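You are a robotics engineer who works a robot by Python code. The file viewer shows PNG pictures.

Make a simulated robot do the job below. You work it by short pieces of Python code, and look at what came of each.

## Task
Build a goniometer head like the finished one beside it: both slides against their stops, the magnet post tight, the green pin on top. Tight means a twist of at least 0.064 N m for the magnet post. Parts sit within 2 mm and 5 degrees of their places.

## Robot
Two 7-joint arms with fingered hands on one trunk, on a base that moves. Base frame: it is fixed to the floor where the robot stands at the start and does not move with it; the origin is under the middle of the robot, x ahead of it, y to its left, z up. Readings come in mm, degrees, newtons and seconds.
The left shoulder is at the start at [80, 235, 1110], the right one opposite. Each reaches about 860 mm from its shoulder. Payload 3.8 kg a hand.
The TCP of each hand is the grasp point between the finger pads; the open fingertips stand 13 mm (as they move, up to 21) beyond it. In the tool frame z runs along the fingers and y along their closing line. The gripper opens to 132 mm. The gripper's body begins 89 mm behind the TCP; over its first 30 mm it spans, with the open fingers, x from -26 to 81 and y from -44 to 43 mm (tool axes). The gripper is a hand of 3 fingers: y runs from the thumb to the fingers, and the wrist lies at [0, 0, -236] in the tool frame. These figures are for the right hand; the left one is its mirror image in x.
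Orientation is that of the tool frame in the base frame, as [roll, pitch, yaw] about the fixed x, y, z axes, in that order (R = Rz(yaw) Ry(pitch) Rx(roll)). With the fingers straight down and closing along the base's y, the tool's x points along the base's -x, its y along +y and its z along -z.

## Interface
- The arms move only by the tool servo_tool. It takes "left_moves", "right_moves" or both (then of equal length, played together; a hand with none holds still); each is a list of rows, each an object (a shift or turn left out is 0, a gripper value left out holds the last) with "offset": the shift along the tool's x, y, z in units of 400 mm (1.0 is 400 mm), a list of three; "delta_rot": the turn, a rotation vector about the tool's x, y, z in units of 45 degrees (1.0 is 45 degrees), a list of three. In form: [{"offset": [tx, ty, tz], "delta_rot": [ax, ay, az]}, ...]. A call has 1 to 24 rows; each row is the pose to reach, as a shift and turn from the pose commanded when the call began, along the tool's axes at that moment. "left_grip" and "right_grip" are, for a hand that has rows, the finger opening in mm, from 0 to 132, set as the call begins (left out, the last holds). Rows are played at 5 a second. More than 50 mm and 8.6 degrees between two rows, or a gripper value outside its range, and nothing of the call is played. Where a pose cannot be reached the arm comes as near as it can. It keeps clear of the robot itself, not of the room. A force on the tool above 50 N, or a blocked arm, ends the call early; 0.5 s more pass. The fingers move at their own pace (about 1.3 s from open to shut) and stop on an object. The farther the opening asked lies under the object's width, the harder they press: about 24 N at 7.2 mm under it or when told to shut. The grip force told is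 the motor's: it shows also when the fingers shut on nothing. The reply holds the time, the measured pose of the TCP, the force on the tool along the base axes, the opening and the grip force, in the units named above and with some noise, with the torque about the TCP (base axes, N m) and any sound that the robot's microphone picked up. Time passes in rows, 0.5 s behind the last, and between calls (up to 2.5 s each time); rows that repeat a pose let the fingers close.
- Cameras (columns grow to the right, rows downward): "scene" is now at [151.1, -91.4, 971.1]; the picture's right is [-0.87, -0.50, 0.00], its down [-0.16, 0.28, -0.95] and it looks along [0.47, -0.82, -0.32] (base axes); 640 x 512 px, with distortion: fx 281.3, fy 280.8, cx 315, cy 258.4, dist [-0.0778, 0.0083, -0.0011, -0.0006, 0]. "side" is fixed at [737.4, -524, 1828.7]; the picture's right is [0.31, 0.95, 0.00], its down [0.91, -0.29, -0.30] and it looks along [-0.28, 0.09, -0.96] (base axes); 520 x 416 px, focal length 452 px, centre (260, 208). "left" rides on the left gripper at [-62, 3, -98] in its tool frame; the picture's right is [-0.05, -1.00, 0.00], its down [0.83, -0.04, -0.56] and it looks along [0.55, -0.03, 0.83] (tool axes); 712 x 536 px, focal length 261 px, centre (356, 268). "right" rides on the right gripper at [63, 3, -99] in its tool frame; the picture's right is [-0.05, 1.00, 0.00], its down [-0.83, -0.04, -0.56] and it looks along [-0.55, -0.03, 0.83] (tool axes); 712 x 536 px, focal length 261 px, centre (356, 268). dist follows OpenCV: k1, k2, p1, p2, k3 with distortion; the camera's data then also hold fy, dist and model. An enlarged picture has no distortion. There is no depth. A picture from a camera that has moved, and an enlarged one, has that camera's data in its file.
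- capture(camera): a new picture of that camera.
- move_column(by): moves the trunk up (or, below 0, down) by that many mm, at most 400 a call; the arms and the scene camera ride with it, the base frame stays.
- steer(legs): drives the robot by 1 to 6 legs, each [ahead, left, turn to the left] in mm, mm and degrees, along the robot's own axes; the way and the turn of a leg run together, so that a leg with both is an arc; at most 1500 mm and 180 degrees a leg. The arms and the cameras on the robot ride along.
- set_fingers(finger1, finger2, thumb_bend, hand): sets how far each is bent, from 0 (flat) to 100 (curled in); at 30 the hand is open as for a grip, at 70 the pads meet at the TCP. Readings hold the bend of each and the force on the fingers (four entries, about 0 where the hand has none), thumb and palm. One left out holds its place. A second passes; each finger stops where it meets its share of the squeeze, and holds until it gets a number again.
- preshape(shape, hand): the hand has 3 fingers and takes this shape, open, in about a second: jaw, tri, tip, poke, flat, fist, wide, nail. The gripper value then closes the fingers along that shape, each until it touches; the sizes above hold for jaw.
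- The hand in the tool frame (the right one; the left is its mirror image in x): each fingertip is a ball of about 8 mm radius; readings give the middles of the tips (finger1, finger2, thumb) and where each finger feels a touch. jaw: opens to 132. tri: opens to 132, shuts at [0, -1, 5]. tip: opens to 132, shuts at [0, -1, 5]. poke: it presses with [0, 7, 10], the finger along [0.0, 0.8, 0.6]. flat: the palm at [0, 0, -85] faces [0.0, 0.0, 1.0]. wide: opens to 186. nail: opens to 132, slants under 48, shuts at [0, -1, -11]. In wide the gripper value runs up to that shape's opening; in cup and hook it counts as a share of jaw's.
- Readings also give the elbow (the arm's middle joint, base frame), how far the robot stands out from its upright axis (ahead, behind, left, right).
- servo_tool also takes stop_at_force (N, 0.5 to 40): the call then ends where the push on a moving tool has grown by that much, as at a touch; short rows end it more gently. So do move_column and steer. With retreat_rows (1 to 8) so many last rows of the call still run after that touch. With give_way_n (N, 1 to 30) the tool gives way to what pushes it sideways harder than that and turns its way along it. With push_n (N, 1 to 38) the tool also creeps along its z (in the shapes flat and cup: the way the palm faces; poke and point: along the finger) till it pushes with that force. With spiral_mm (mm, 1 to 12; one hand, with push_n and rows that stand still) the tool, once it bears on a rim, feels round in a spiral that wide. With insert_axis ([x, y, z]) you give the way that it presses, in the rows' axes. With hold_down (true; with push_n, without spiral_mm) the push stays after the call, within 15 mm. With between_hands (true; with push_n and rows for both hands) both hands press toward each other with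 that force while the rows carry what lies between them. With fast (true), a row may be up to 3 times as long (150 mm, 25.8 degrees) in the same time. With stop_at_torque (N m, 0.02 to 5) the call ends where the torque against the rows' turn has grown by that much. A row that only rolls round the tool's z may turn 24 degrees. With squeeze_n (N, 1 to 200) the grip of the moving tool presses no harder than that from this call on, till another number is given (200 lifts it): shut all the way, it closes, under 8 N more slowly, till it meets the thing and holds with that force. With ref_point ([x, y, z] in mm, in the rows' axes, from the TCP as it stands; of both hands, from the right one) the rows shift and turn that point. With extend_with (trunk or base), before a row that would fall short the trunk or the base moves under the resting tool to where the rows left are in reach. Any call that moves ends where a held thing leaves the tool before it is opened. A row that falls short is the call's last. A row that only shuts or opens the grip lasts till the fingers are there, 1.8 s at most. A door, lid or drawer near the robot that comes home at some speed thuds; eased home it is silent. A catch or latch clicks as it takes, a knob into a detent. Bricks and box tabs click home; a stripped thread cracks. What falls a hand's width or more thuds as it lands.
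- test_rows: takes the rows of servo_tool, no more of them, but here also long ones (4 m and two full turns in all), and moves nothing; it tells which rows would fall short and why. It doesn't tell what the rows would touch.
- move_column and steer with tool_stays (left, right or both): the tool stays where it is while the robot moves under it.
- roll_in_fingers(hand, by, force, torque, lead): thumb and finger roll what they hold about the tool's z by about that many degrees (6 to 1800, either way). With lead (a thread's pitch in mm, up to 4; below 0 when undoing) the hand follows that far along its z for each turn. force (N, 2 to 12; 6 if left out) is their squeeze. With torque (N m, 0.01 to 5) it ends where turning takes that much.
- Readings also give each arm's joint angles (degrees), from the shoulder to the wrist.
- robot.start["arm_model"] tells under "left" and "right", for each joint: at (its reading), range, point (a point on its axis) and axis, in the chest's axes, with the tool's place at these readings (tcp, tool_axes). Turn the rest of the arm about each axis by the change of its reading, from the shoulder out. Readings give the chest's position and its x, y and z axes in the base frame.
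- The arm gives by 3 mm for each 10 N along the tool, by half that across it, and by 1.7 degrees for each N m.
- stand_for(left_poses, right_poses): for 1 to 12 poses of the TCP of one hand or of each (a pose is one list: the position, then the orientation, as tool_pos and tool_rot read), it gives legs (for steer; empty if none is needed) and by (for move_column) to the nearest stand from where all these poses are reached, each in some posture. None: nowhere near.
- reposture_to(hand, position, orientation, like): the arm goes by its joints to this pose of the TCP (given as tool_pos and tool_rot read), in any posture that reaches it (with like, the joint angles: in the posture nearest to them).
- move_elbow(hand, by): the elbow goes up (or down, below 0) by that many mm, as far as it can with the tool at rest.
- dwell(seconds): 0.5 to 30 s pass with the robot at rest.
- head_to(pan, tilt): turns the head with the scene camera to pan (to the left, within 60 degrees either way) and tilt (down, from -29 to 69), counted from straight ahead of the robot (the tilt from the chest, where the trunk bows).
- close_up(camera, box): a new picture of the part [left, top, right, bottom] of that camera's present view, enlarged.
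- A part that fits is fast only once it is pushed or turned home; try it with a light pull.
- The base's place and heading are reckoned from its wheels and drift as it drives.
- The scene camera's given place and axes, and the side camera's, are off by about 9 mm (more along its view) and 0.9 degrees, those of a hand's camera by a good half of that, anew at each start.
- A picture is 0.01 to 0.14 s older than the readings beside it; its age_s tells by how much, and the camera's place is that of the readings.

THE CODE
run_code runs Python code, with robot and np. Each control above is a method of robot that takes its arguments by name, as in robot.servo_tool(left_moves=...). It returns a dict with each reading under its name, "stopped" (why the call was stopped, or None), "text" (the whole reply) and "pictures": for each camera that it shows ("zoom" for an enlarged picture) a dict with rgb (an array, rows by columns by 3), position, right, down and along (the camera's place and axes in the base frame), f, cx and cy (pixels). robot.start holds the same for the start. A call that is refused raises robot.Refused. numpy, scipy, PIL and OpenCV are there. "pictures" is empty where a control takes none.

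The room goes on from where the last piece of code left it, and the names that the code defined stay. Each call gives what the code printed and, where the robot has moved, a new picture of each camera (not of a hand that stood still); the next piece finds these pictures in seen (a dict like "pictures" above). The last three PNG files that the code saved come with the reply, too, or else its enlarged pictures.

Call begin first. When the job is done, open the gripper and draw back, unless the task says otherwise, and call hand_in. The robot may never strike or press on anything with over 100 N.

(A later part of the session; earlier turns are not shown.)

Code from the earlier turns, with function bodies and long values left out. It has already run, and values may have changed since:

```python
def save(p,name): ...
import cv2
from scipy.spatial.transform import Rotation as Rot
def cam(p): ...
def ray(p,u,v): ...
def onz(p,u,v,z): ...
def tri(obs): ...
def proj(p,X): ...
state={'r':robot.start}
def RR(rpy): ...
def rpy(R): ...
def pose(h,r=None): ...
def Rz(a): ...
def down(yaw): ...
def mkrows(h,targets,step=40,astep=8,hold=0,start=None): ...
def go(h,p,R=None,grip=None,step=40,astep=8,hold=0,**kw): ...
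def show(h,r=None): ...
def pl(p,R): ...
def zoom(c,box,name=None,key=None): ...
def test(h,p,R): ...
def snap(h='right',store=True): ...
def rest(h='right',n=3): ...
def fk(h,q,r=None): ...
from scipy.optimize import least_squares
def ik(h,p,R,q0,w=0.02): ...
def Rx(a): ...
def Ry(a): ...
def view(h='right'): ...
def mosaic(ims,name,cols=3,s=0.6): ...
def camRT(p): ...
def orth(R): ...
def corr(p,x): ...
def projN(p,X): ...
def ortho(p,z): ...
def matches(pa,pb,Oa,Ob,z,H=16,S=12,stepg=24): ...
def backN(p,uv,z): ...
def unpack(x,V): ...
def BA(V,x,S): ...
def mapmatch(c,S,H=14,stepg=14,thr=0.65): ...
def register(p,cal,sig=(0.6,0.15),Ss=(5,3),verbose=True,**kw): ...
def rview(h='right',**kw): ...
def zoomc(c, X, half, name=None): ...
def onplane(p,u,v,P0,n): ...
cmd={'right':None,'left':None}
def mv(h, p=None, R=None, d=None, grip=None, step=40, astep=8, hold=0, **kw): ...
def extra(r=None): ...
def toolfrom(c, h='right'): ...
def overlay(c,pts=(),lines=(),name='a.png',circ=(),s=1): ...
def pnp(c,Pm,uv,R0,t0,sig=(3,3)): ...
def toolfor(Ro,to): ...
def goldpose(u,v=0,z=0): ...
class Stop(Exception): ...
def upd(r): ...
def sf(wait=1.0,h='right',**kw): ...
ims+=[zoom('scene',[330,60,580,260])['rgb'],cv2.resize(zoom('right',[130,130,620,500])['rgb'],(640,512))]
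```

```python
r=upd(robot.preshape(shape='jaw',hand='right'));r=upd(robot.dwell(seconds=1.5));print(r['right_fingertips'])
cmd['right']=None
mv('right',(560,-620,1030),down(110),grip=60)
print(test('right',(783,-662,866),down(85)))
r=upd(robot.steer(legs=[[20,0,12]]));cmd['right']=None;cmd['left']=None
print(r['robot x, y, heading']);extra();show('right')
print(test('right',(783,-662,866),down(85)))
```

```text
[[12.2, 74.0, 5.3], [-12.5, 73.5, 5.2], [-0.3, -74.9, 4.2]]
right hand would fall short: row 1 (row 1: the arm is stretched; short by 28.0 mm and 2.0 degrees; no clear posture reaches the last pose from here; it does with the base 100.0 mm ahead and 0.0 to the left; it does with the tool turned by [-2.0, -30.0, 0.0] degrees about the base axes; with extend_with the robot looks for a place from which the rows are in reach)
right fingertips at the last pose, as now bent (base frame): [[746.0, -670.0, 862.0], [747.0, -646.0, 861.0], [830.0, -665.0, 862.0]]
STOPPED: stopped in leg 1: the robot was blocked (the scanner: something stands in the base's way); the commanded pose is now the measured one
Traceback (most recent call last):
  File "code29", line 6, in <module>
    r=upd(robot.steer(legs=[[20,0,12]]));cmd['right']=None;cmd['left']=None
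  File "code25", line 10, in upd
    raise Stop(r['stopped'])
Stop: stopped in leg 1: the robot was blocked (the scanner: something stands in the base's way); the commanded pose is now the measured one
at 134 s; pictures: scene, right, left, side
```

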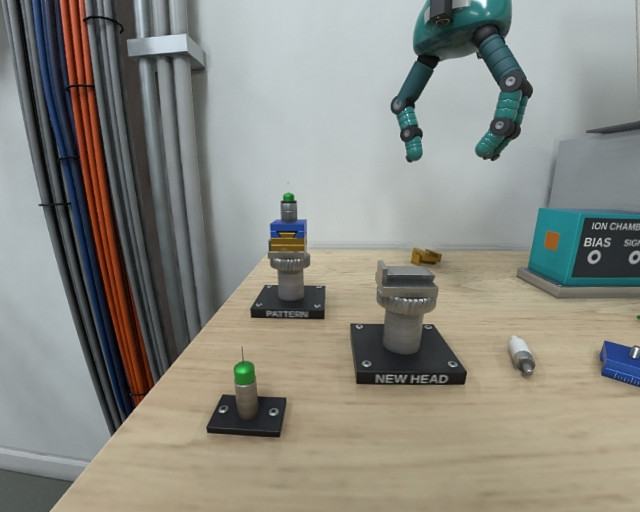

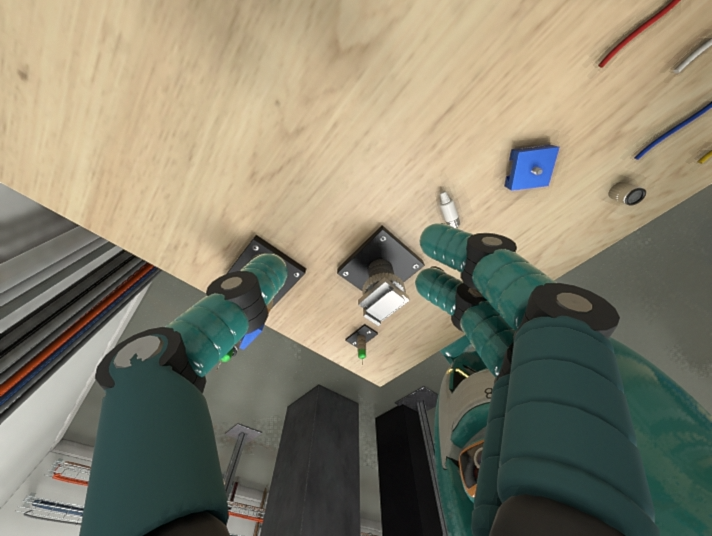

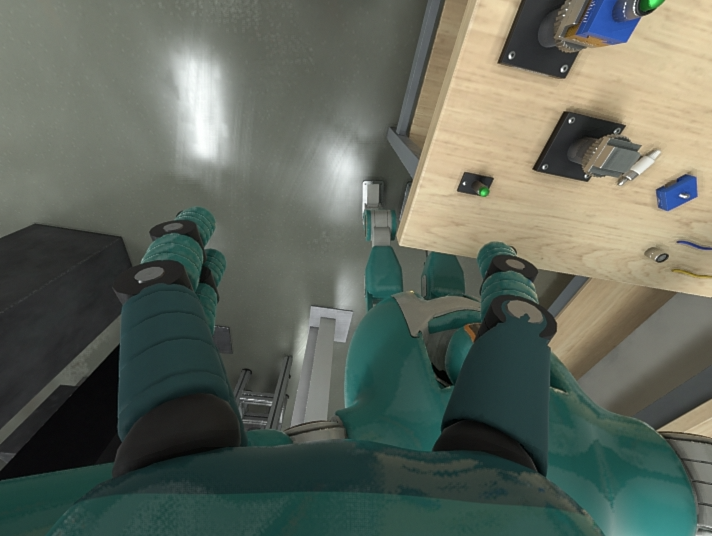

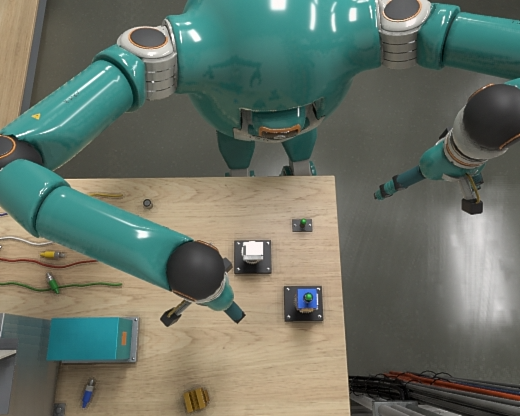

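```python
r=state['r'];print(r['robot x, y, heading'],r['chest position']);extra();show('right')
print(test('right',(783,-662,866),down(85)).split('\n')[0])
c=rview(sig=(4,1),Ss=(12,5,3));pt,Rt=toolfrom(c);print(pt,rpy(Rt),pose('right')[0],rpy(pose('right')[1]))
```

```text
[159.4, -318.3, -9.6] [188.0, -321.0, 1108.0]
  > stops so far: 1
  > stopped in leg 1: the robot was blocked (the scanner: something stands in the base's way); the commanded pose is now the measured one
right pos [608.8, -563.1, 1028.1] rot [-179.9, 0.1, -62.3] F [1.3, -0.1, 1.0] T [0.02, 0.0, -0.01] open 59.7 gf 0.0 q [131.9, 68.7, -89.2, 101.2, -66.0, 89.7, 21.8]
every row is in reach
reg 377 0.06 [-0.64  0.99  0.86 -0.02  0.13 -0.12]
[ 608.57 -562.39 1028.46] [-179.98    0.29  -62.15] [ 608.8 -563.1 1028.1] [-179.9    0.1  -62.3]
at 135 s; pictures: scene, side
```

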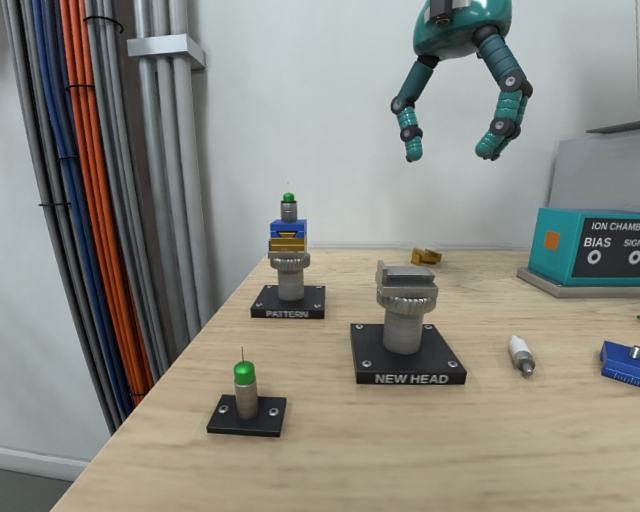

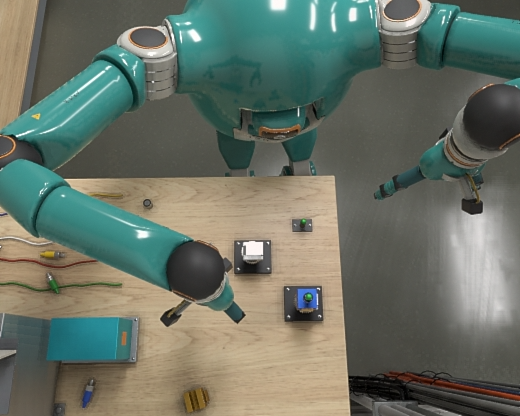

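```python
mv('right',(740,-660,960),down(110))
mv('right',(772,-680,925),down(110),hold=1);show('right')
c5=rview(sig=(1.5,0.2));z5=zoomc(c5,(783,-662,865),70,'a.png')
mv('right',(775,-660,930),down(190))
mv('right',(780,-655,915),down(262),hold=1);show('right')
c6=rview(sig=(1.5,0.2));z6=zoomc(c6,(783,-662,865),70,'b.png')
```

```text
right pos [773.1, -681.1, 924.0] rot [-179.9, -0.1, -69.8] F [0.6, -0.1, 0.1] T [0.0, -0.01, -0.01] open 59.7 gf 0.2 q [116.0, 49.5, -91.5, 47.2, -73.3, 86.9, -8.5]
reg 250 0.09 [ 0.46  3.42  0.88 -0.04 -0.01 -0.04]
right pos [779.0, -655.7, 913.4] rot [-179.9, -0.1, 82.2] F [0.3, 1.3, -0.2] T [0.01, -0.03, -0.02] open 59.7 gf 0.0 q [112.4, 45.6, -83.5, 44.9, -79.7, 88.9, -158.5]
reg 125 0.11 [-1.9  -0.29 -1.85  0.05 -0.01 -0.08]
at 143 s; pictures: scene, right, side, a.png, b.png
```

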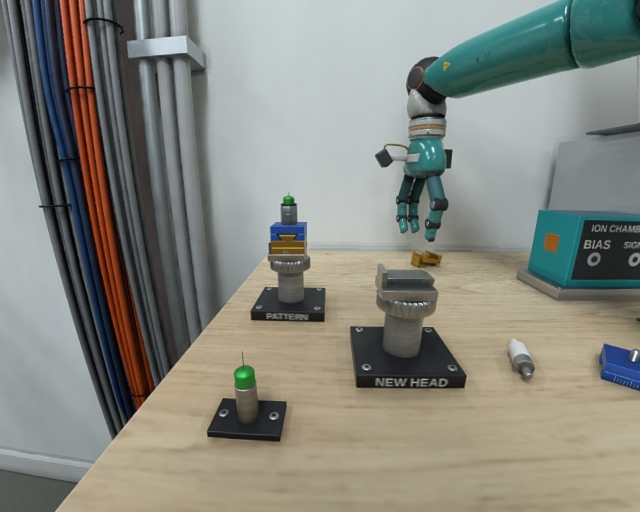

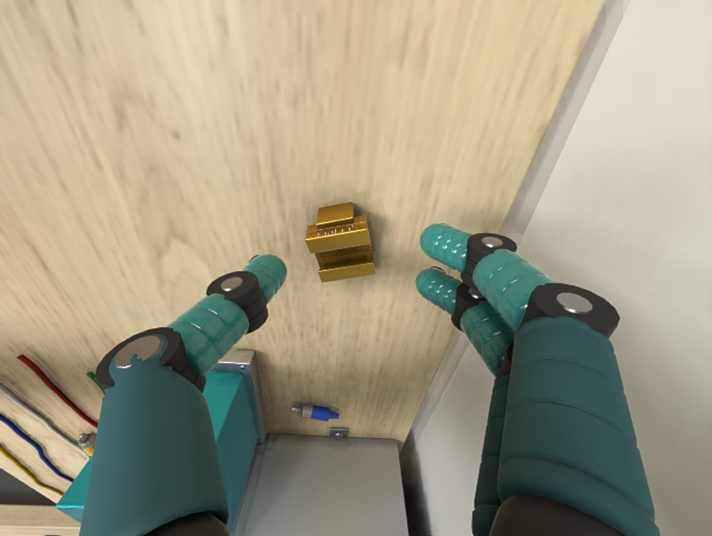

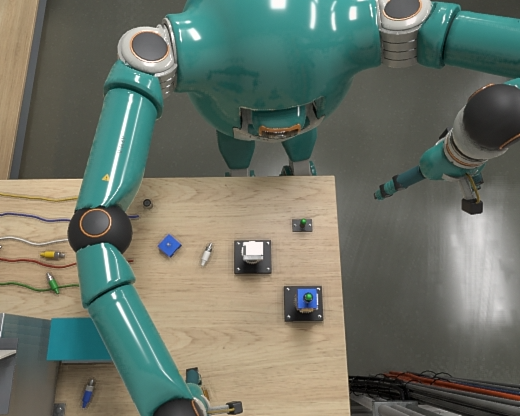

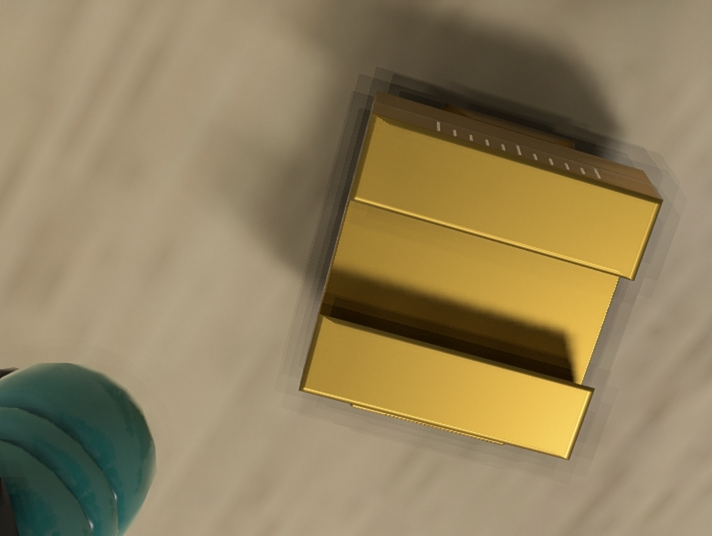

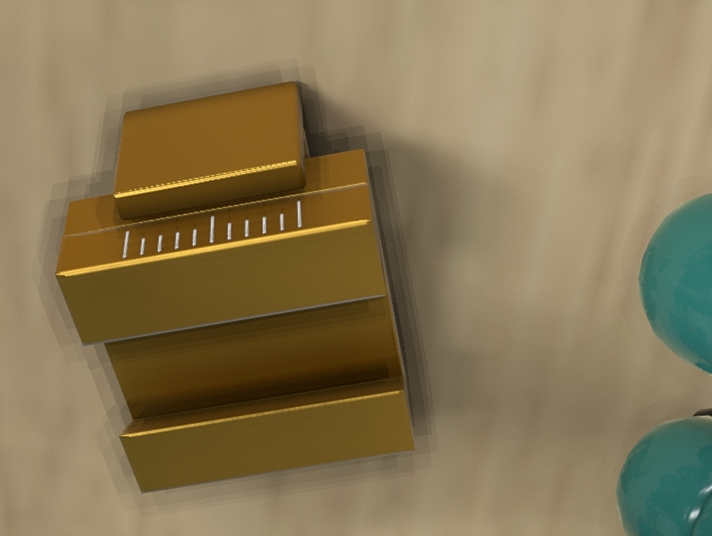

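```python
def pnpm(obs,R0,t0,sig=(10,15),extra_res=None):
    def f(x):
        R=Rot.from_rotvec(np.radians(x[3:])).as_matrix()@R0;t=t0+x[:3]
        res=[(projN(c,np.array(Pm,float)@R.T+t)[0]-np.array(uv,float)).ravel()/1.5 for c,Pm,uv in obs]
        return np.concatenate(res+[x[:3]/sig[0],x[3:]/sig[1]])
    s=least_squares(f,np.zeros(6),loss='soft_l1');x=s.x
    print('pnp rms px',round(np.sqrt(np.mean(s.fun[:-6]**2))*1.5,2),'dx',x)
    return Rot.from_rotvec(np.radians(x[3:])).as_matrix()@R0,t0+x[:3]
hh=17.7;g=7.35
o6=(z6,[(-hh,hh,.5),(-hh,-hh,.5),(-g,hh,.5),(-g,-hh,.5),(g,hh,.5),(g,-hh,.5),(hh,hh,.5),(hh,-hh,.5),(-hh,hh,15.2),(-hh,-hh,15.2),(-21.5,10.6,27.2),(-21.5,-10.6,27.2),(-21.5,10.6,8.3),(-21.5,-10.6,8.3)],
 [(57,274),(371,221),(82,344),(386,296),(120,435),(405,390),(142,492),(414,450),(69,202),(365,150),(125,112),(298,82),(115,195),(302,162)])
o5=(z5,[(hh,-hh,.5),(hh,hh,.5),(g,-hh,.5),(g,hh,.5),(-g,-hh,.5),(-g,hh,.5),(-hh,-hh,.5),(-hh,hh,.5)],[(376,116),(661,201),(352,199),(634,279),(321,315),(593,389),(300,389),(569,459)])
R0=np.array([[0,-1,0],[-1,0,0],[0,0,-1.]]).T
for ob in ([o5],[o6],[o5,o6]):
    Rg,tg=pnpm(ob,R0,np.array([783,-662,875.]));print(tg,Rg.T.ravel(),np.degrees(np.arctan2(Rg[1,0],Rg[0,0])),np.degrees(np.arcsin(Rg[2,0])))
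for P in [(-18.1,0,27.2),(12.8,0,22),(17.7,0,21),(-2,0,11)]: print(P,Rg@P+tg)
print('chamber corners',[onz(cam(robot.start['pictures']['side']),*uv,855)+[-8,8,0] for uv in [(140,318),(137,363)]])
```

```text
pnp rms px 0.91 dx [-15.06  -5.08  -0.58  10.39  -0.58  -0.61]
[ 767.94 -667.08  874.42] [-0.01 -0.98 -0.18 -1.    0.01 -0.01  0.01  0.18 -0.98] -90.56498960491078 -10.397171790772239
pnp rms px 1.19 dx [-14.02  -5.39   0.6    8.96  -0.04  -0.45]
[ 768.98 -667.39  875.6 ] [-0.01 -0.99 -0.16 -1.    0.01 -0.    0.    0.16 -0.99] -90.44609233622552 -8.960992085497796
pnp rms px 2.72 dx [-14.3   -5.47   0.43   8.84  -0.31  -0.46]
[ 768.7  -667.47  875.43] [-0.01 -0.99 -0.15 -1.    0.01 -0.    0.01  0.15 -0.99] -90.43948035204117 -8.836799048582426
(-18.1, 0, 27.2) [ 769.   -645.4   851.34]
(12.8, 0, 22) [ 768.73 -676.73  851.73]
(17.7, 0, 21) [ 768.69 -681.73  851.97]
(-2, 0, 11) [ 768.78 -663.8   864.87]
chamber corners [array([ 594.84, -737.06,  855.  ]), array([ 680.13, -763.55,  855.  ])]
at 143 s; pictures: none, as the robot has not moved
```

```python
Rg=Rz(-90.45)@Ry(9.3)@np.diag([1,-1,-1.]);tg=np.array([768.7,-667.4,875.3]);print(Rg.T)
Cg=Rg@[-2,0,11.3]+tg
Rt_=down(269.55)@Ry(0)
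Rt_=Rot.from_rotvec(np.radians(3)*(Rz(-90.45)@[0,1,0])).as_matrix()@down(269.55);print(Rt_.T)
gp=Cg-Rt_@[0,-0.3,5]
def servo(h,p,R,n=2,tol=0.4,step=8,**kw):
    # bring the vision-measured tool pose to (p,R)
    for i in range(n+1):
        c=rview(h,sig=(1.5,0.25),verbose=False);pt,Rt=toolfrom(c,h);e=p-pt;er=Rot.from_matrix(R@Rt.T).as_rotvec()
        print('err',e,np.degrees(er))
        if (np.abs(e).max()<tol and np.degrees(np.linalg.norm(er))<0.4) or i==n: return c
        r=mv(h,d=e,R=Rot.from_rotvec(er).as_matrix()@cmd[h][1],step=step,hold=1,**kw)
        if r.get('stopped'): return c
mv('right',gp+[0,0,30],Rt_,grip=54,hold=1)
servo('right',gp+[0,0,30],Rt_,n=1)
r=mv('right',d=(0,0,-29.5),step=8,hold=1,stop_at_force=4)
c=servo('right',gp,Rt_,n=1);show('right')
pt,Rt=toolfrom(c);z=zoomc(c,gp,110)
tips=[pt+Rt@np.array(t) for t in state['r']['right_fingertips']]
for t in tips: print(Rg.T@(t-tg))
overlay(z,pts=[Rg@P+tg for P in o6[1]],circ=[(t,8) for t in tips])
```

```text
[[-0.01 -0.99 -0.16]
 [-1.    0.01  0.  ]
 [ 0.    0.16 -0.99]]
[[ 0.01  1.    0.05]
 [ 1.   -0.01  0.  ]
 [ 0.    0.05 -1.  ]]
err [ 2.36 -3.05 -1.83] [-0.1   0.06 -0.19]
err [-0.16  0.22  1.06] [-0.11  0.08 -0.19]
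err [-0.43 -0.43  1.2 ] [-0.13  0.1  -0.21]
err [-0.17  0.65 -0.92] [-0.16  0.13  0.3 ]
right pos [771.4, -667.6, 870.0] rot [179.9, -3.0, 89.0] F [0.4, -1.1, 0.1] T [-0.02, 0.02, -0.01] open 53.5 gf 0.2 q [106.9, 48.3, -82.1, 48.1, -79.1, 84.2, -166.3]
[-13.42 -35.25  12.08]
[ 10.28 -34.52   8.03]
[-1.48 35.02  9.57]
at 149 s; pictures: scene, right, side, a.png
```

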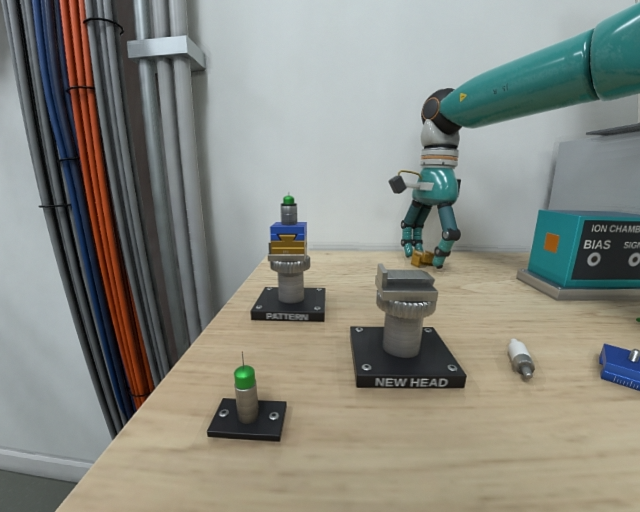

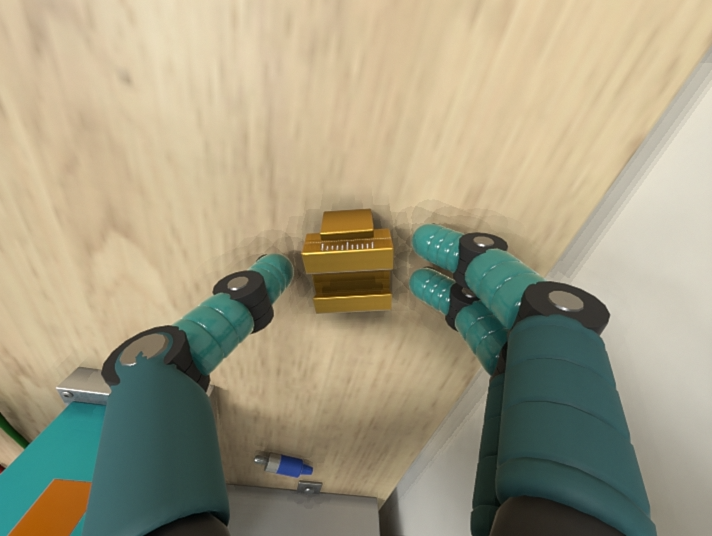

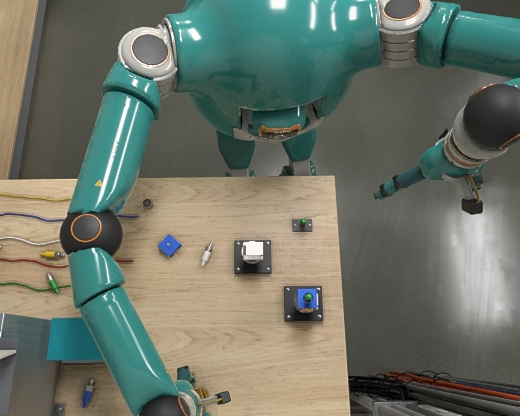

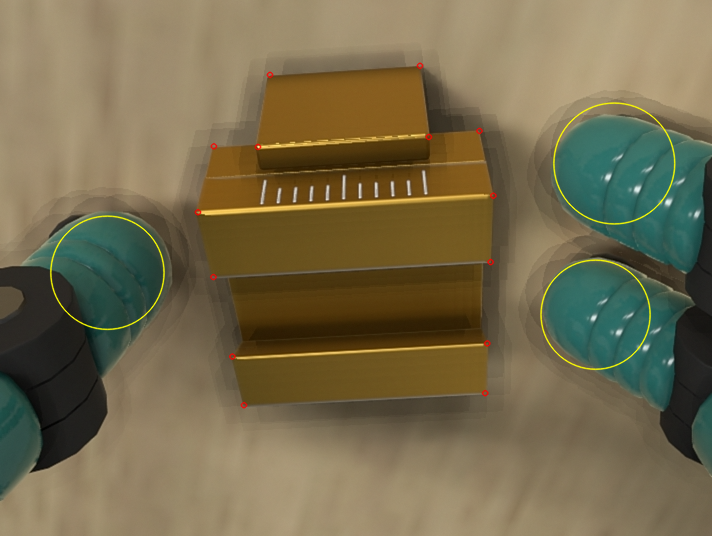

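```python
mv('right',d=(0,0.3,-1.0),hold=1)
mv('right',d=(0,0,0),grip=40,hold=4,squeeze_n=200)
r=mv('right',d=(0,0,0),grip=31.5,hold=5);show('right');print(r['right_fingertips'],r['right_finger forces'])
c=rview(sig=(1.5,.25));pt,Rt=toolfrom(c)
for t in r['right_fingertips']: print(Rg.T@(pt+Rt@np.array(t)-tg))
BOX=[290,200,410,320]
ims=[zoom('right',BOX)['rgb']]
r=mv('right',d=(0,0,4),hold=2);show('right');print(r['right_fingertips'],r['right_finger forces'])
ims.append(zoom('right',BOX)['rgb'])
for i in range(2):
    r=upd(robot.dwell(seconds=5));print(r['right_fingertips'],r['right_finger forces'],r['right_wrist_force'],r['right_opening'])
    ims.append(zoom('right',BOX)['rgb'])
mosaic(ims,'a.png',2,0.8)
```

```text
right pos [770.9, -666.3, 868.6] rot [179.9, -3.0, 89.0] F [0.4, 0.4, 0.5] T [-0.01, -0.03, -0.01] open 33.4 gf 4.9 q [106.8, 48.1, -82.1, 48.1, -79.2, 84.1, -166.3]
[[11.6, 24.0, 5.6], [-12.5, 24.8, 4.8], [0.2, -24.7, 4.3]] [2.8, 2.5, 0.1, 0.0, 5.0, 0.0]
reg 52 0.127 [-1.52 -2.77 -2.35  0.09  0.07 -0.11]
[-13.39 -24.91  13.53]
[ 10.49 -25.58  10.15]
[-2.44 23.85 11.15]
right pos [771.8, -666.5, 871.3] rot [-180.0, -3.0, 89.0] F [-0.3, 0.7, -1.4] T [0.01, -0.01, -0.01] open 33.3 gf 5.0 q [107.1, 48.3, -82.0, 48.2, -79.1, 84.4, -166.2]
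[[12.0, 25.1, 5.4], [-12.5, 24.8, 4.8], [0.2, -24.7, 4.3]] [2.3, 1.8, 0.0, 0.0, 4.1, 0.0]
[[12.0, 25.1, 5.4], [-12.5, 24.8, 4.8], [0.2, -24.7, 4.3]] [2.4, 1.8, 0.0, 0.0, 4.1, 0.0] [0.0, 0.6, -2.1] 33.3
[[12.0, 25.1, 5.4], [-12.5, 24.8, 4.8], [0.2, -24.7, 4.3]] [2.3, 1.9, 0.0, 0.1, 4.1, 0.0] [0.1, 0.1, -1.7] 33.3
at 164 s; pictures: scene, right, side, a.png
```

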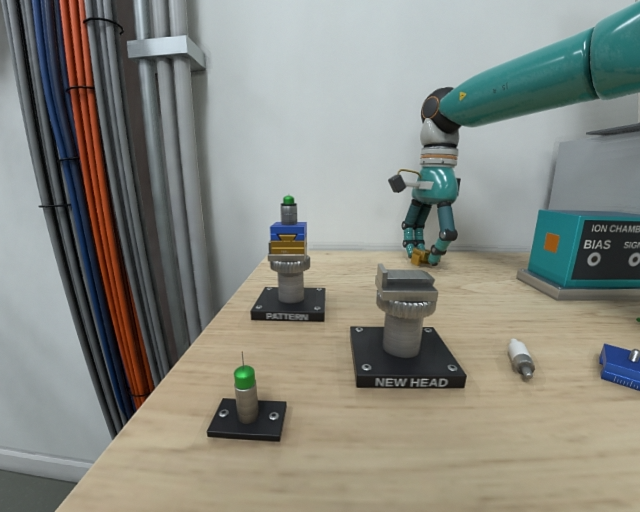

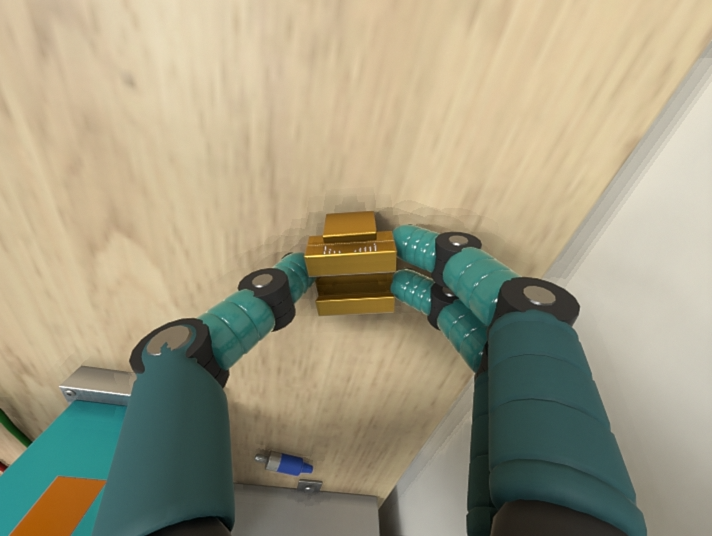

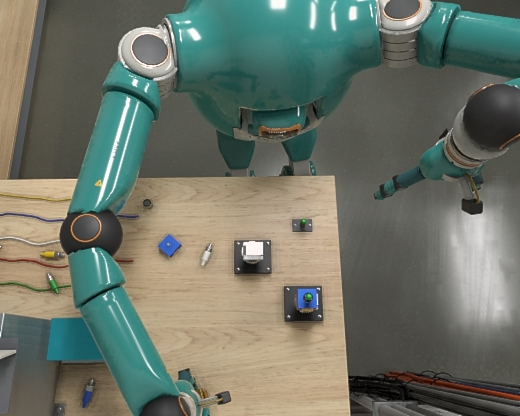

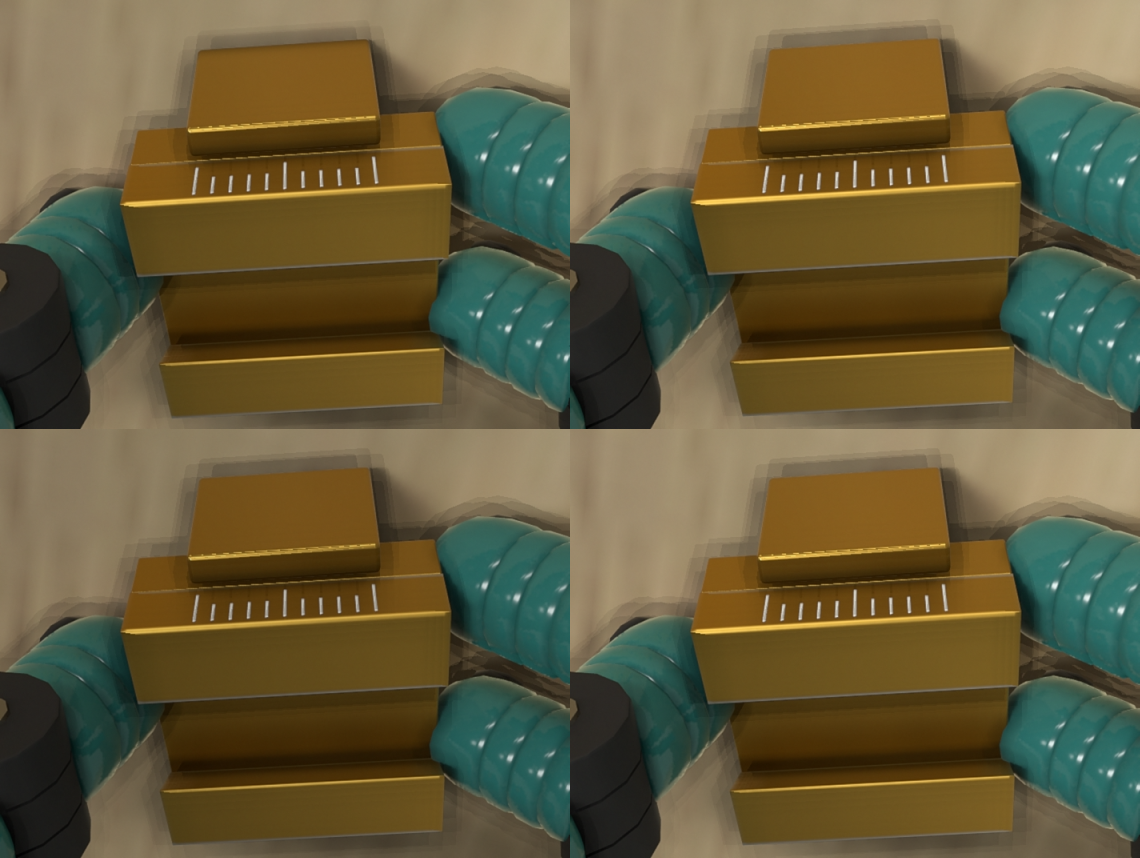

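```python
r=mv('right',d=(0,0,3),hold=1)
p0,R0=cmd['right'];ims=[]
for i in range(1,5):
    f=i/4
    r=mv('right',p0+f*np.r_[np.array([628,-588])-p0[:2],0],Rz(-54.55*f)@R0,step=6,astep=3,hold=1)
    print(r['right_tool_pos'],r['right_fingertips'],r['right_finger forces'],r['right_wrist_force'])
    ims.append(zoom('right',BOX)['rgb'])
mosaic(ims,'a.png',2,0.6);show('right')
ax=Rz(215)@[0,1,0]
def rot(axis,a): return Rot.from_rotvec(np.radians(a)*np.array(axis,float)).as_matrix()
Rf=rot(ax,63)@cmd['right'][1];print(Rf.T)
print(test('right',cmd['right'][0]+[-10,-8,3],Rf))
```

```text
[735.4, -647.3, 874.0] [[12.0, 25.1, 5.4], [-12.5, 24.8, 4.8], [0.2, -24.7, 4.3]] [2.4, 1.8, 0.0, 0.0, 4.0, 0.0] [-0.4, -0.4, -1.8]
[700.3, -627.8, 875.3] [[12.0, 25.1, 5.4], [-12.5, 24.8, 4.8], [0.2, -24.7, 4.3]] [2.3, 1.8, 0.0, 0.0, 4.1, 0.0] [0.2, 0.9, -1.9]
[663.0, -607.9, 875.1] [[12.0, 25.1, 5.4], [-12.5, 24.8, 4.8], [0.2, -24.7, 4.3]] [2.2, 1.8, 0.0, 0.1, 4.1, 0.0] [0.6, -0.1, -1.9]
[628.2, -587.5, 875.3] [[12.0, 25.1, 5.4], [-12.5, 24.8, 4.8], [0.2, -24.7, 4.3]] [2.3, 1.8, 0.1, 0.0, 4.1, 0.1] [0.3, 0.3, -1.5]
right pos [628.2, -587.5, 875.3] rot [-179.6, -2.9, 34.7] F [0.3, 0.3, -1.5] T [-0.03, 0.0, -0.04] open 33.3 gf 5.3 q [110.4, 68.1, -87.7, 104.1, -82.9, 74.9, -75.4]
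[[ 0.34  0.23  0.91]
 [ 0.57 -0.82 -0.01]
 [ 0.75  0.53 -0.41]]
every row is in reach
right fingertips at the last pose, as now bent (base frame): [[640.0, -612.0, 887.0], [632.0, -618.0, 865.0], [607.0, -575.0, 877.0]]
at 172 s; pictures: scene, right, side, a.png
```

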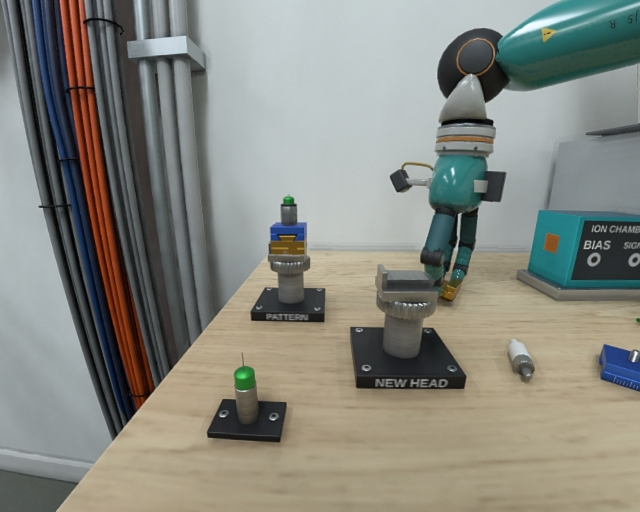

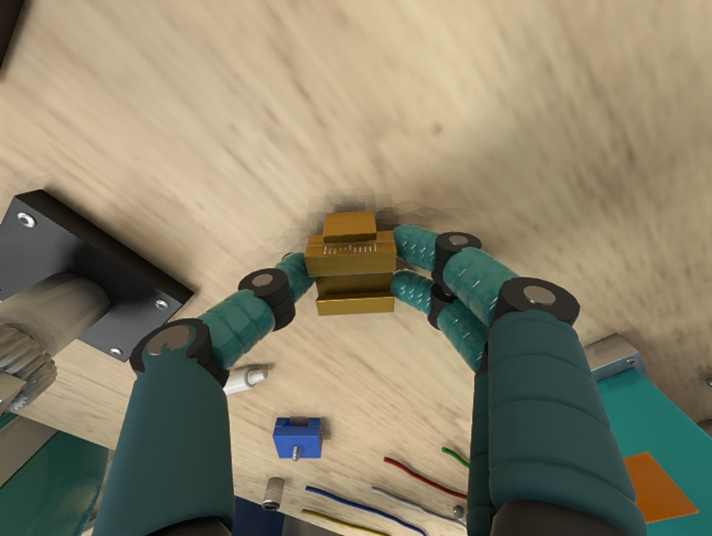

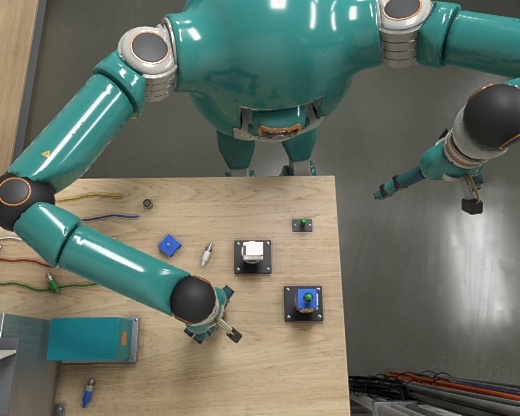

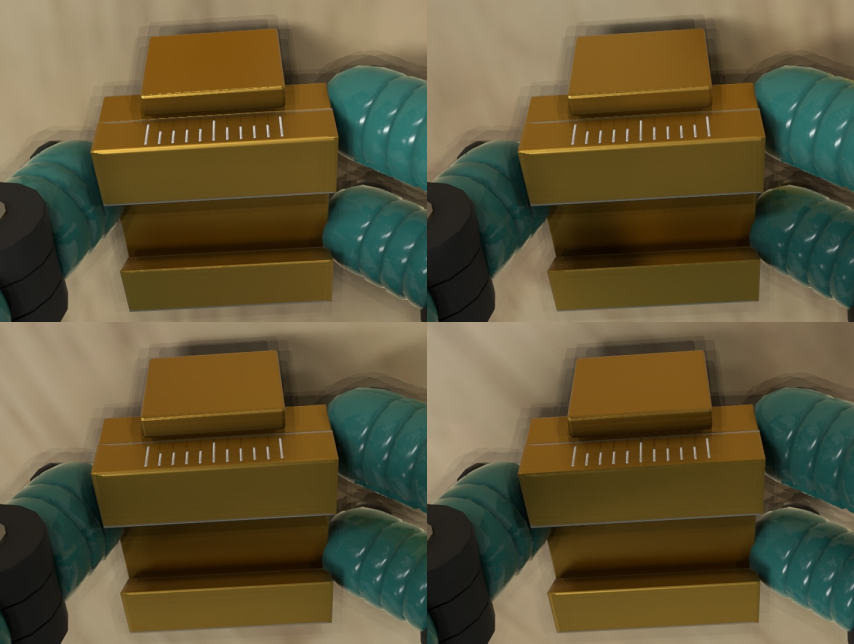

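```python
HR,Ht=Rt.T@Rg,Rt.T@(tg-pt)
piv_t=HR@[17.7,0,21]+Ht
p0,R0=cmd['right'];PIV=p0+R0@piv_t;print(PIV)
for a in (15,30,45):
    R=rot(ax,a)@R0
    r=mv('right',PIV-R@piv_t,R,step=5,astep=3,hold=1,stop_at_force=4)
    print(a,r['right_tool_pos'],r['right_fingertips'],r['right_finger forces'],r['right_wrist_force'],r['right_elbow'],r['right_joint angles'])
    if r.get('stopped'): break
zoom('scene',[400,180,600,340],'a.png');
```

```text
[ 612.86 -597.45  858.16]
15 [624.1, -592.4, 879.0] [[12.0, 25.1, 5.4], [-12.5, 24.8, 4.8], [0.2, -24.7, 4.3]] [2.4, 1.8, 0.0, 0.0, 4.1, 0.0] [-0.3, 0.3, -1.2] [355.0, -837.0, 1167.9] [105.1, 79.3, -84.8, 115.8, -89.8, 59.6, -73.4]
30 [619.7, -594.9, 882.0] [[12.0, 25.1, 5.4], [-12.5, 24.8, 4.8], [0.2, -24.7, 4.3]] [2.3, 1.9, 0.1, 0.0, 4.1, 0.1] [-0.3, -0.3, -2.3] [301.2, -860.7, 1163.2] [97.7, 89.1, -83.3, 124.4, -98.7, 41.7, -71.4]
45 [613.1, -598.4, 882.5] [[12.0, 25.1, 5.4], [-12.5, 24.8, 4.8], [0.2, -24.7, 4.3]] [2.3, 1.8, 0.0, 0.0, 4.1, 0.0] [1.0, -0.1, -1.6] [259.1, -873.1, 1156.7] [86.9, 95.9, -82.0, 129.4, -117.3, 21.2, -61.6]
at 177 s; pictures: scene, right, side, a.png
```

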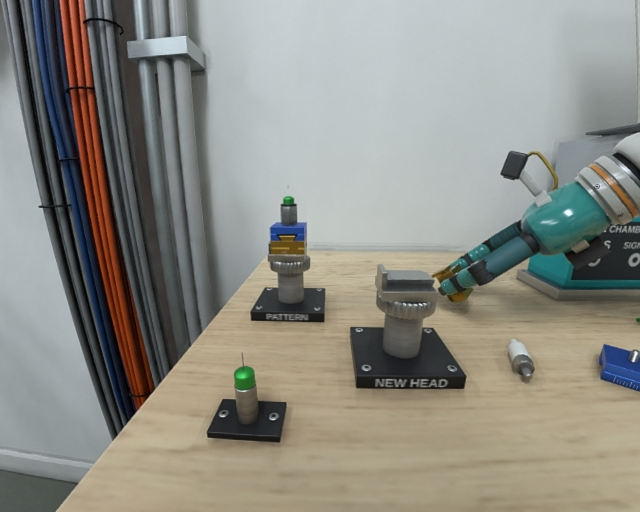

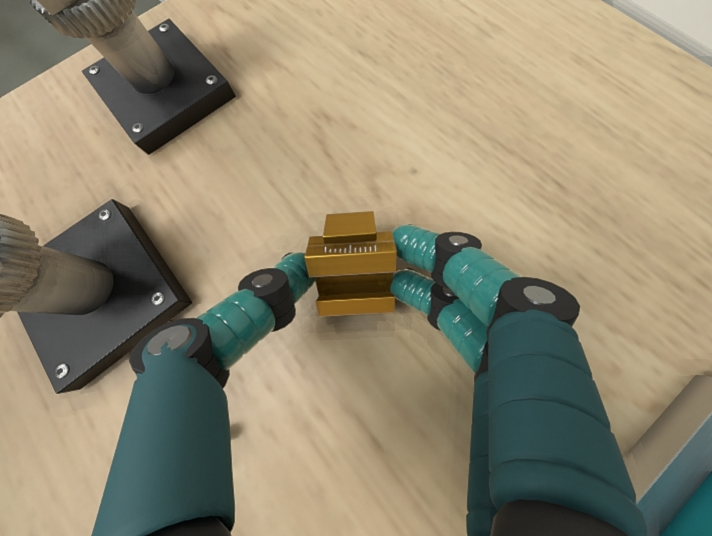

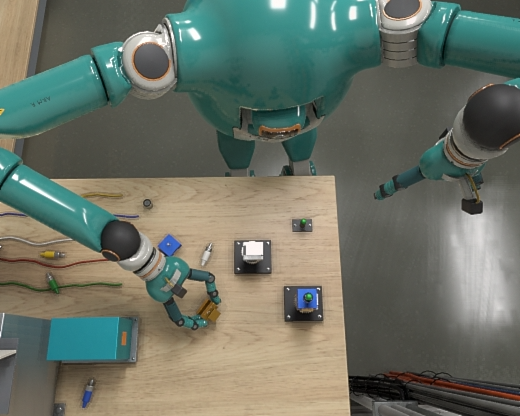

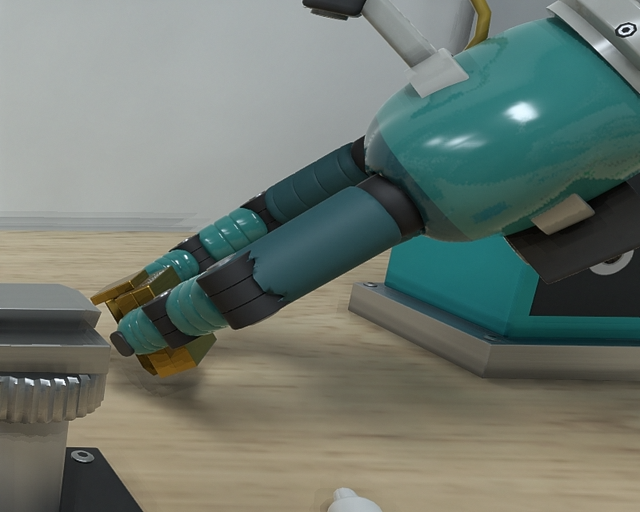

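```python
for a in (55,65):
    R=rot(ax,a)@R0
    r=mv('right',PIV-R@piv_t,R,step=5,astep=2,hold=1,stop_at_force=4)
    print(a,r['right_tool_pos'],r['right_fingertips'],r['right_finger forces'],r['right_wrist_force'],r['right_elbow'],r['right_joint angles'])
    if r.get('stopped'): break
c=rview(sig=(1.5,.25));pt,Rt=toolfrom(c);print('pivot',pt+Rt@piv_t,'tilt',np.degrees(np.arccos(-(Rt@HR)[2,2])))
zoom('scene',[420,200,640,376],'a.png');
```

```text
55 [611.4, -600.2, 882.7] [[12.0, 25.1, 5.4], [-12.5, 24.8, 4.8], [0.2, -24.7, 4.3]] [2.1, 1.8, 0.0, 0.0, 4.1, 0.0] [-0.3, 0.7, -1.8] [235.4, -880.4, 1135.2] [66.6, 97.0, -67.5, 129.5, -145.8, 10.3, -39.8]
65 [607.4, -604.4, 880.8] [[12.0, 25.1, 5.4], [-12.5, 24.8, 4.8], [0.2, -24.7, 4.3]] [2.1, 1.8, 0.0, 0.0, 4.1, 0.0] [0.2, 0.0, -1.2] [196.1, -888.1, 1078.0] [30.4, 89.4, -32.6, 127.1, -165.0, 5.3, -30.7]
reg 205 0.037 [-1.42 -1.47 -0.69  0.08 -0.16 -0.08]
pivot [ 612.64 -596.3   859.03] tilt 74.06991933332495
at 181 s; pictures: scene, right, side, a.png
```

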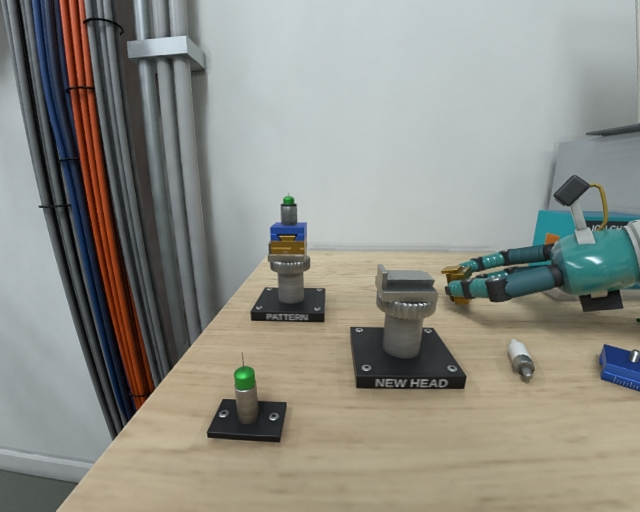

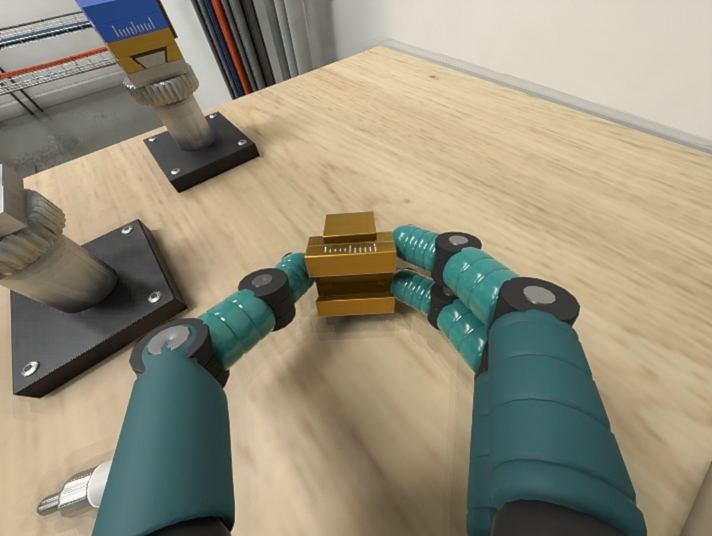

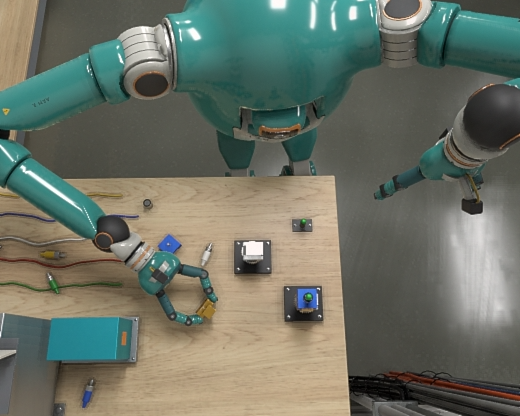

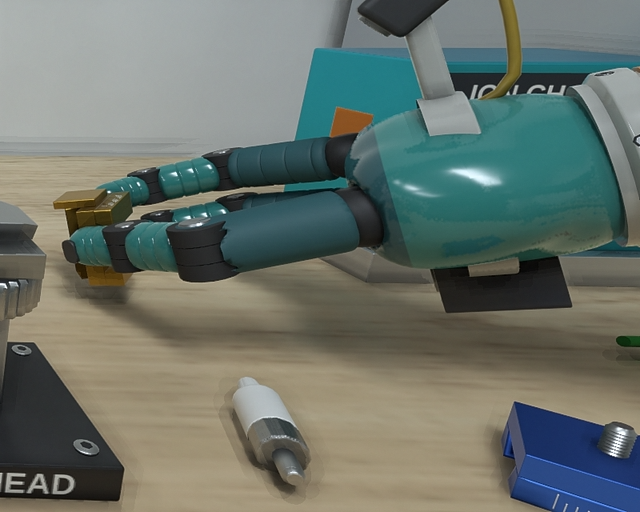

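```python
r=mv('right',d=(0,0,-5),step=1.5,hold=1,stop_at_force=2);show('right')
c=rview(sig=(1.5,.25));pt,Rt=toolfrom(c);pv=pt+Rt@piv_t;print('pivot',pv)
r=mv('right',d=(0,0,851.2-pv[2]),step=0.7,hold=2,stop_at_force=2);show('right');print(r['right_finger forces'])
c=rview(sig=(1.5,.25));pt,Rt=toolfrom(c);pv=pt+Rt@piv_t;print('pivot',pv,state['r']['right_wrist_force'])
if pv[2]<852.3:
    r=mv('right',d=(0,0,0),grip=46,hold=5);show('right')
zoom('scene',[420,240,540,336],'a.png');
```

```text
right pos [606.4, -604.9, 876.0] rot [-178.8, -67.9, 33.9] F [-0.1, 0.0, -2.1] T [-0.01, 0.0, -0.02] open 33.1 gf 4.7 q [29.2, 88.4, -31.3, 126.9, -159.3, 5.5, -37.4]
reg 211 0.039 [-2.   -0.43 -0.03 -0.07 -0.09  0.01]
pivot [ 612.37 -596.24  854.54]
STOPPED: stopped in row 7 (right hand): the force on the tool changed by as much as was asked; the commanded pose now lies on the row's line, as far along as the tool got
right pos [607.2, -604.6, 873.9] rot [-178.8, -67.9, 33.9] F [0.7, -0.5, 0.6] T [0.02, 0.05, -0.04] open 33.1 gf 4.9 q [27.2, 87.0, -28.5, 126.8, -147.1, 6.1, -50.4]
[2.6, 1.9, 0.1, 0.0, 4.3, 0.0]
reg 209 0.041 [-0.63 -1.4  -0.56 -0.02 -0.22 -0.11]
pivot [ 612.21 -596.1   851.56] [-0.4, -0.7, 0.4]
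right pos [607.2, -604.5, 873.8] rot [-178.7, -67.9, 33.7] F [0.6, 0.1, -0.9] T [-0.01, -0.03, -0.02] open 44.7 gf 0.1 q [27.2, 87.0, -28.5, 126.8, -147.2, 6.2, -50.4]
at 187 s; pictures: scene, right, side, a.png
```

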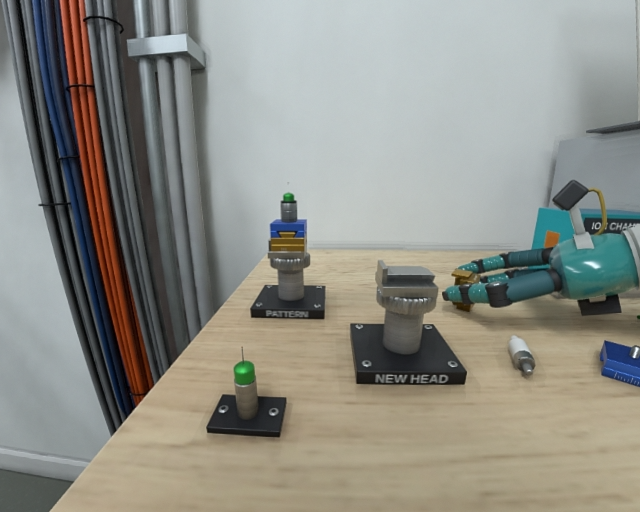

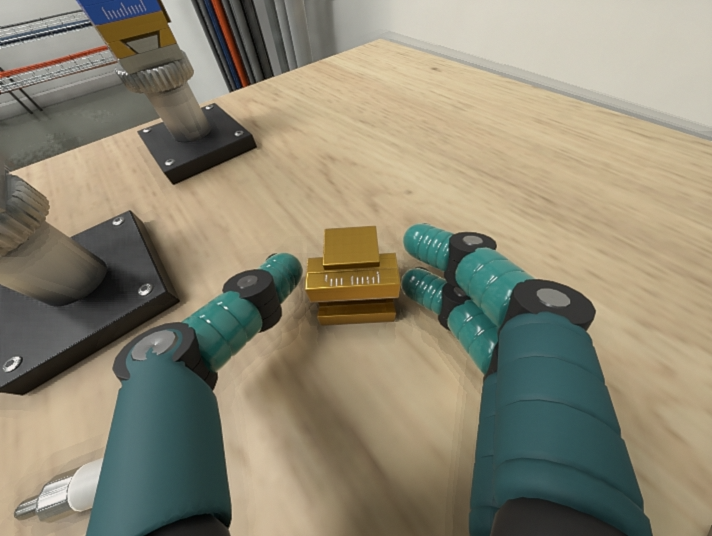

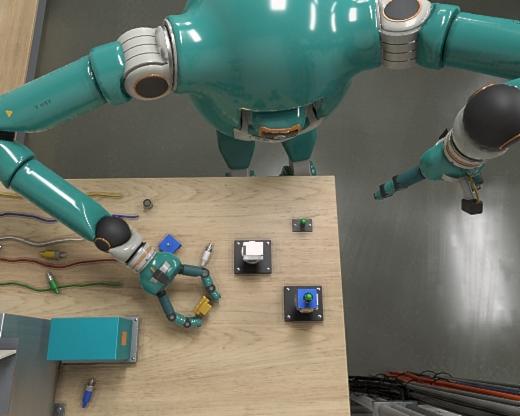

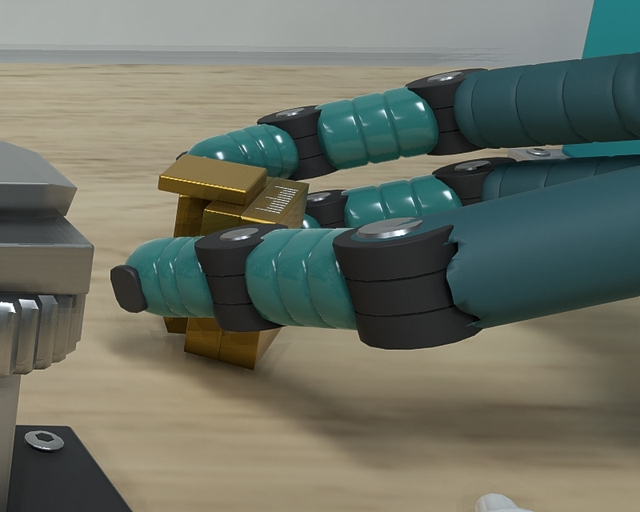

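```python
r=mv('right',d=(0,0,0),grip=66,hold=4)
r=mv('right',d=(0,0,70),step=8,stop_at_force=4);show('right')
r=mv('right',(600,-600,950),down(215),step=10,astep=4);show('right')
r=mv('right',(590,-605,935),down(125),grip=90,hold=2);show('right')
c7=rview(sig=(1.5,.25));z7=zoomc(c7,(603,-602,871),70,'a.png')
```

```text
right pos [607.2, -602.9, 945.3] rot [-178.8, -67.9, 33.8] F [-1.0, 0.7, -0.7] T [0.02, 0.04, 0.01] open 65.0 gf 0.1 q [28.1, 98.1, -21.5, 131.7, -139.5, 6.3, -45.1]
right pos [598.8, -597.9, 950.0] rot [-179.8, -0.1, 34.8] F [0.4, 0.3, 0.4] T [-0.01, 0.03, 0.02] open 65.1 gf 0.1 q [98.0, 69.0, -56.9, 107.5, -83.7, 99.4, -72.8]
right pos [589.3, -605.2, 934.9] rot [-179.9, -0.1, -55.2] F [-0.1, -0.6, 0.4] T [-0.01, -0.03, 0.0] open 89.7 gf 0.1 q [98.3, 71.7, -61.1, 110.4, -83.7, 95.2, 17.4]
reg 299 0.081 [-1.29  2.55 -0.18 -0.03  0.08 -0.14]
at 199 s; pictures: scene, right, side, a.png
```

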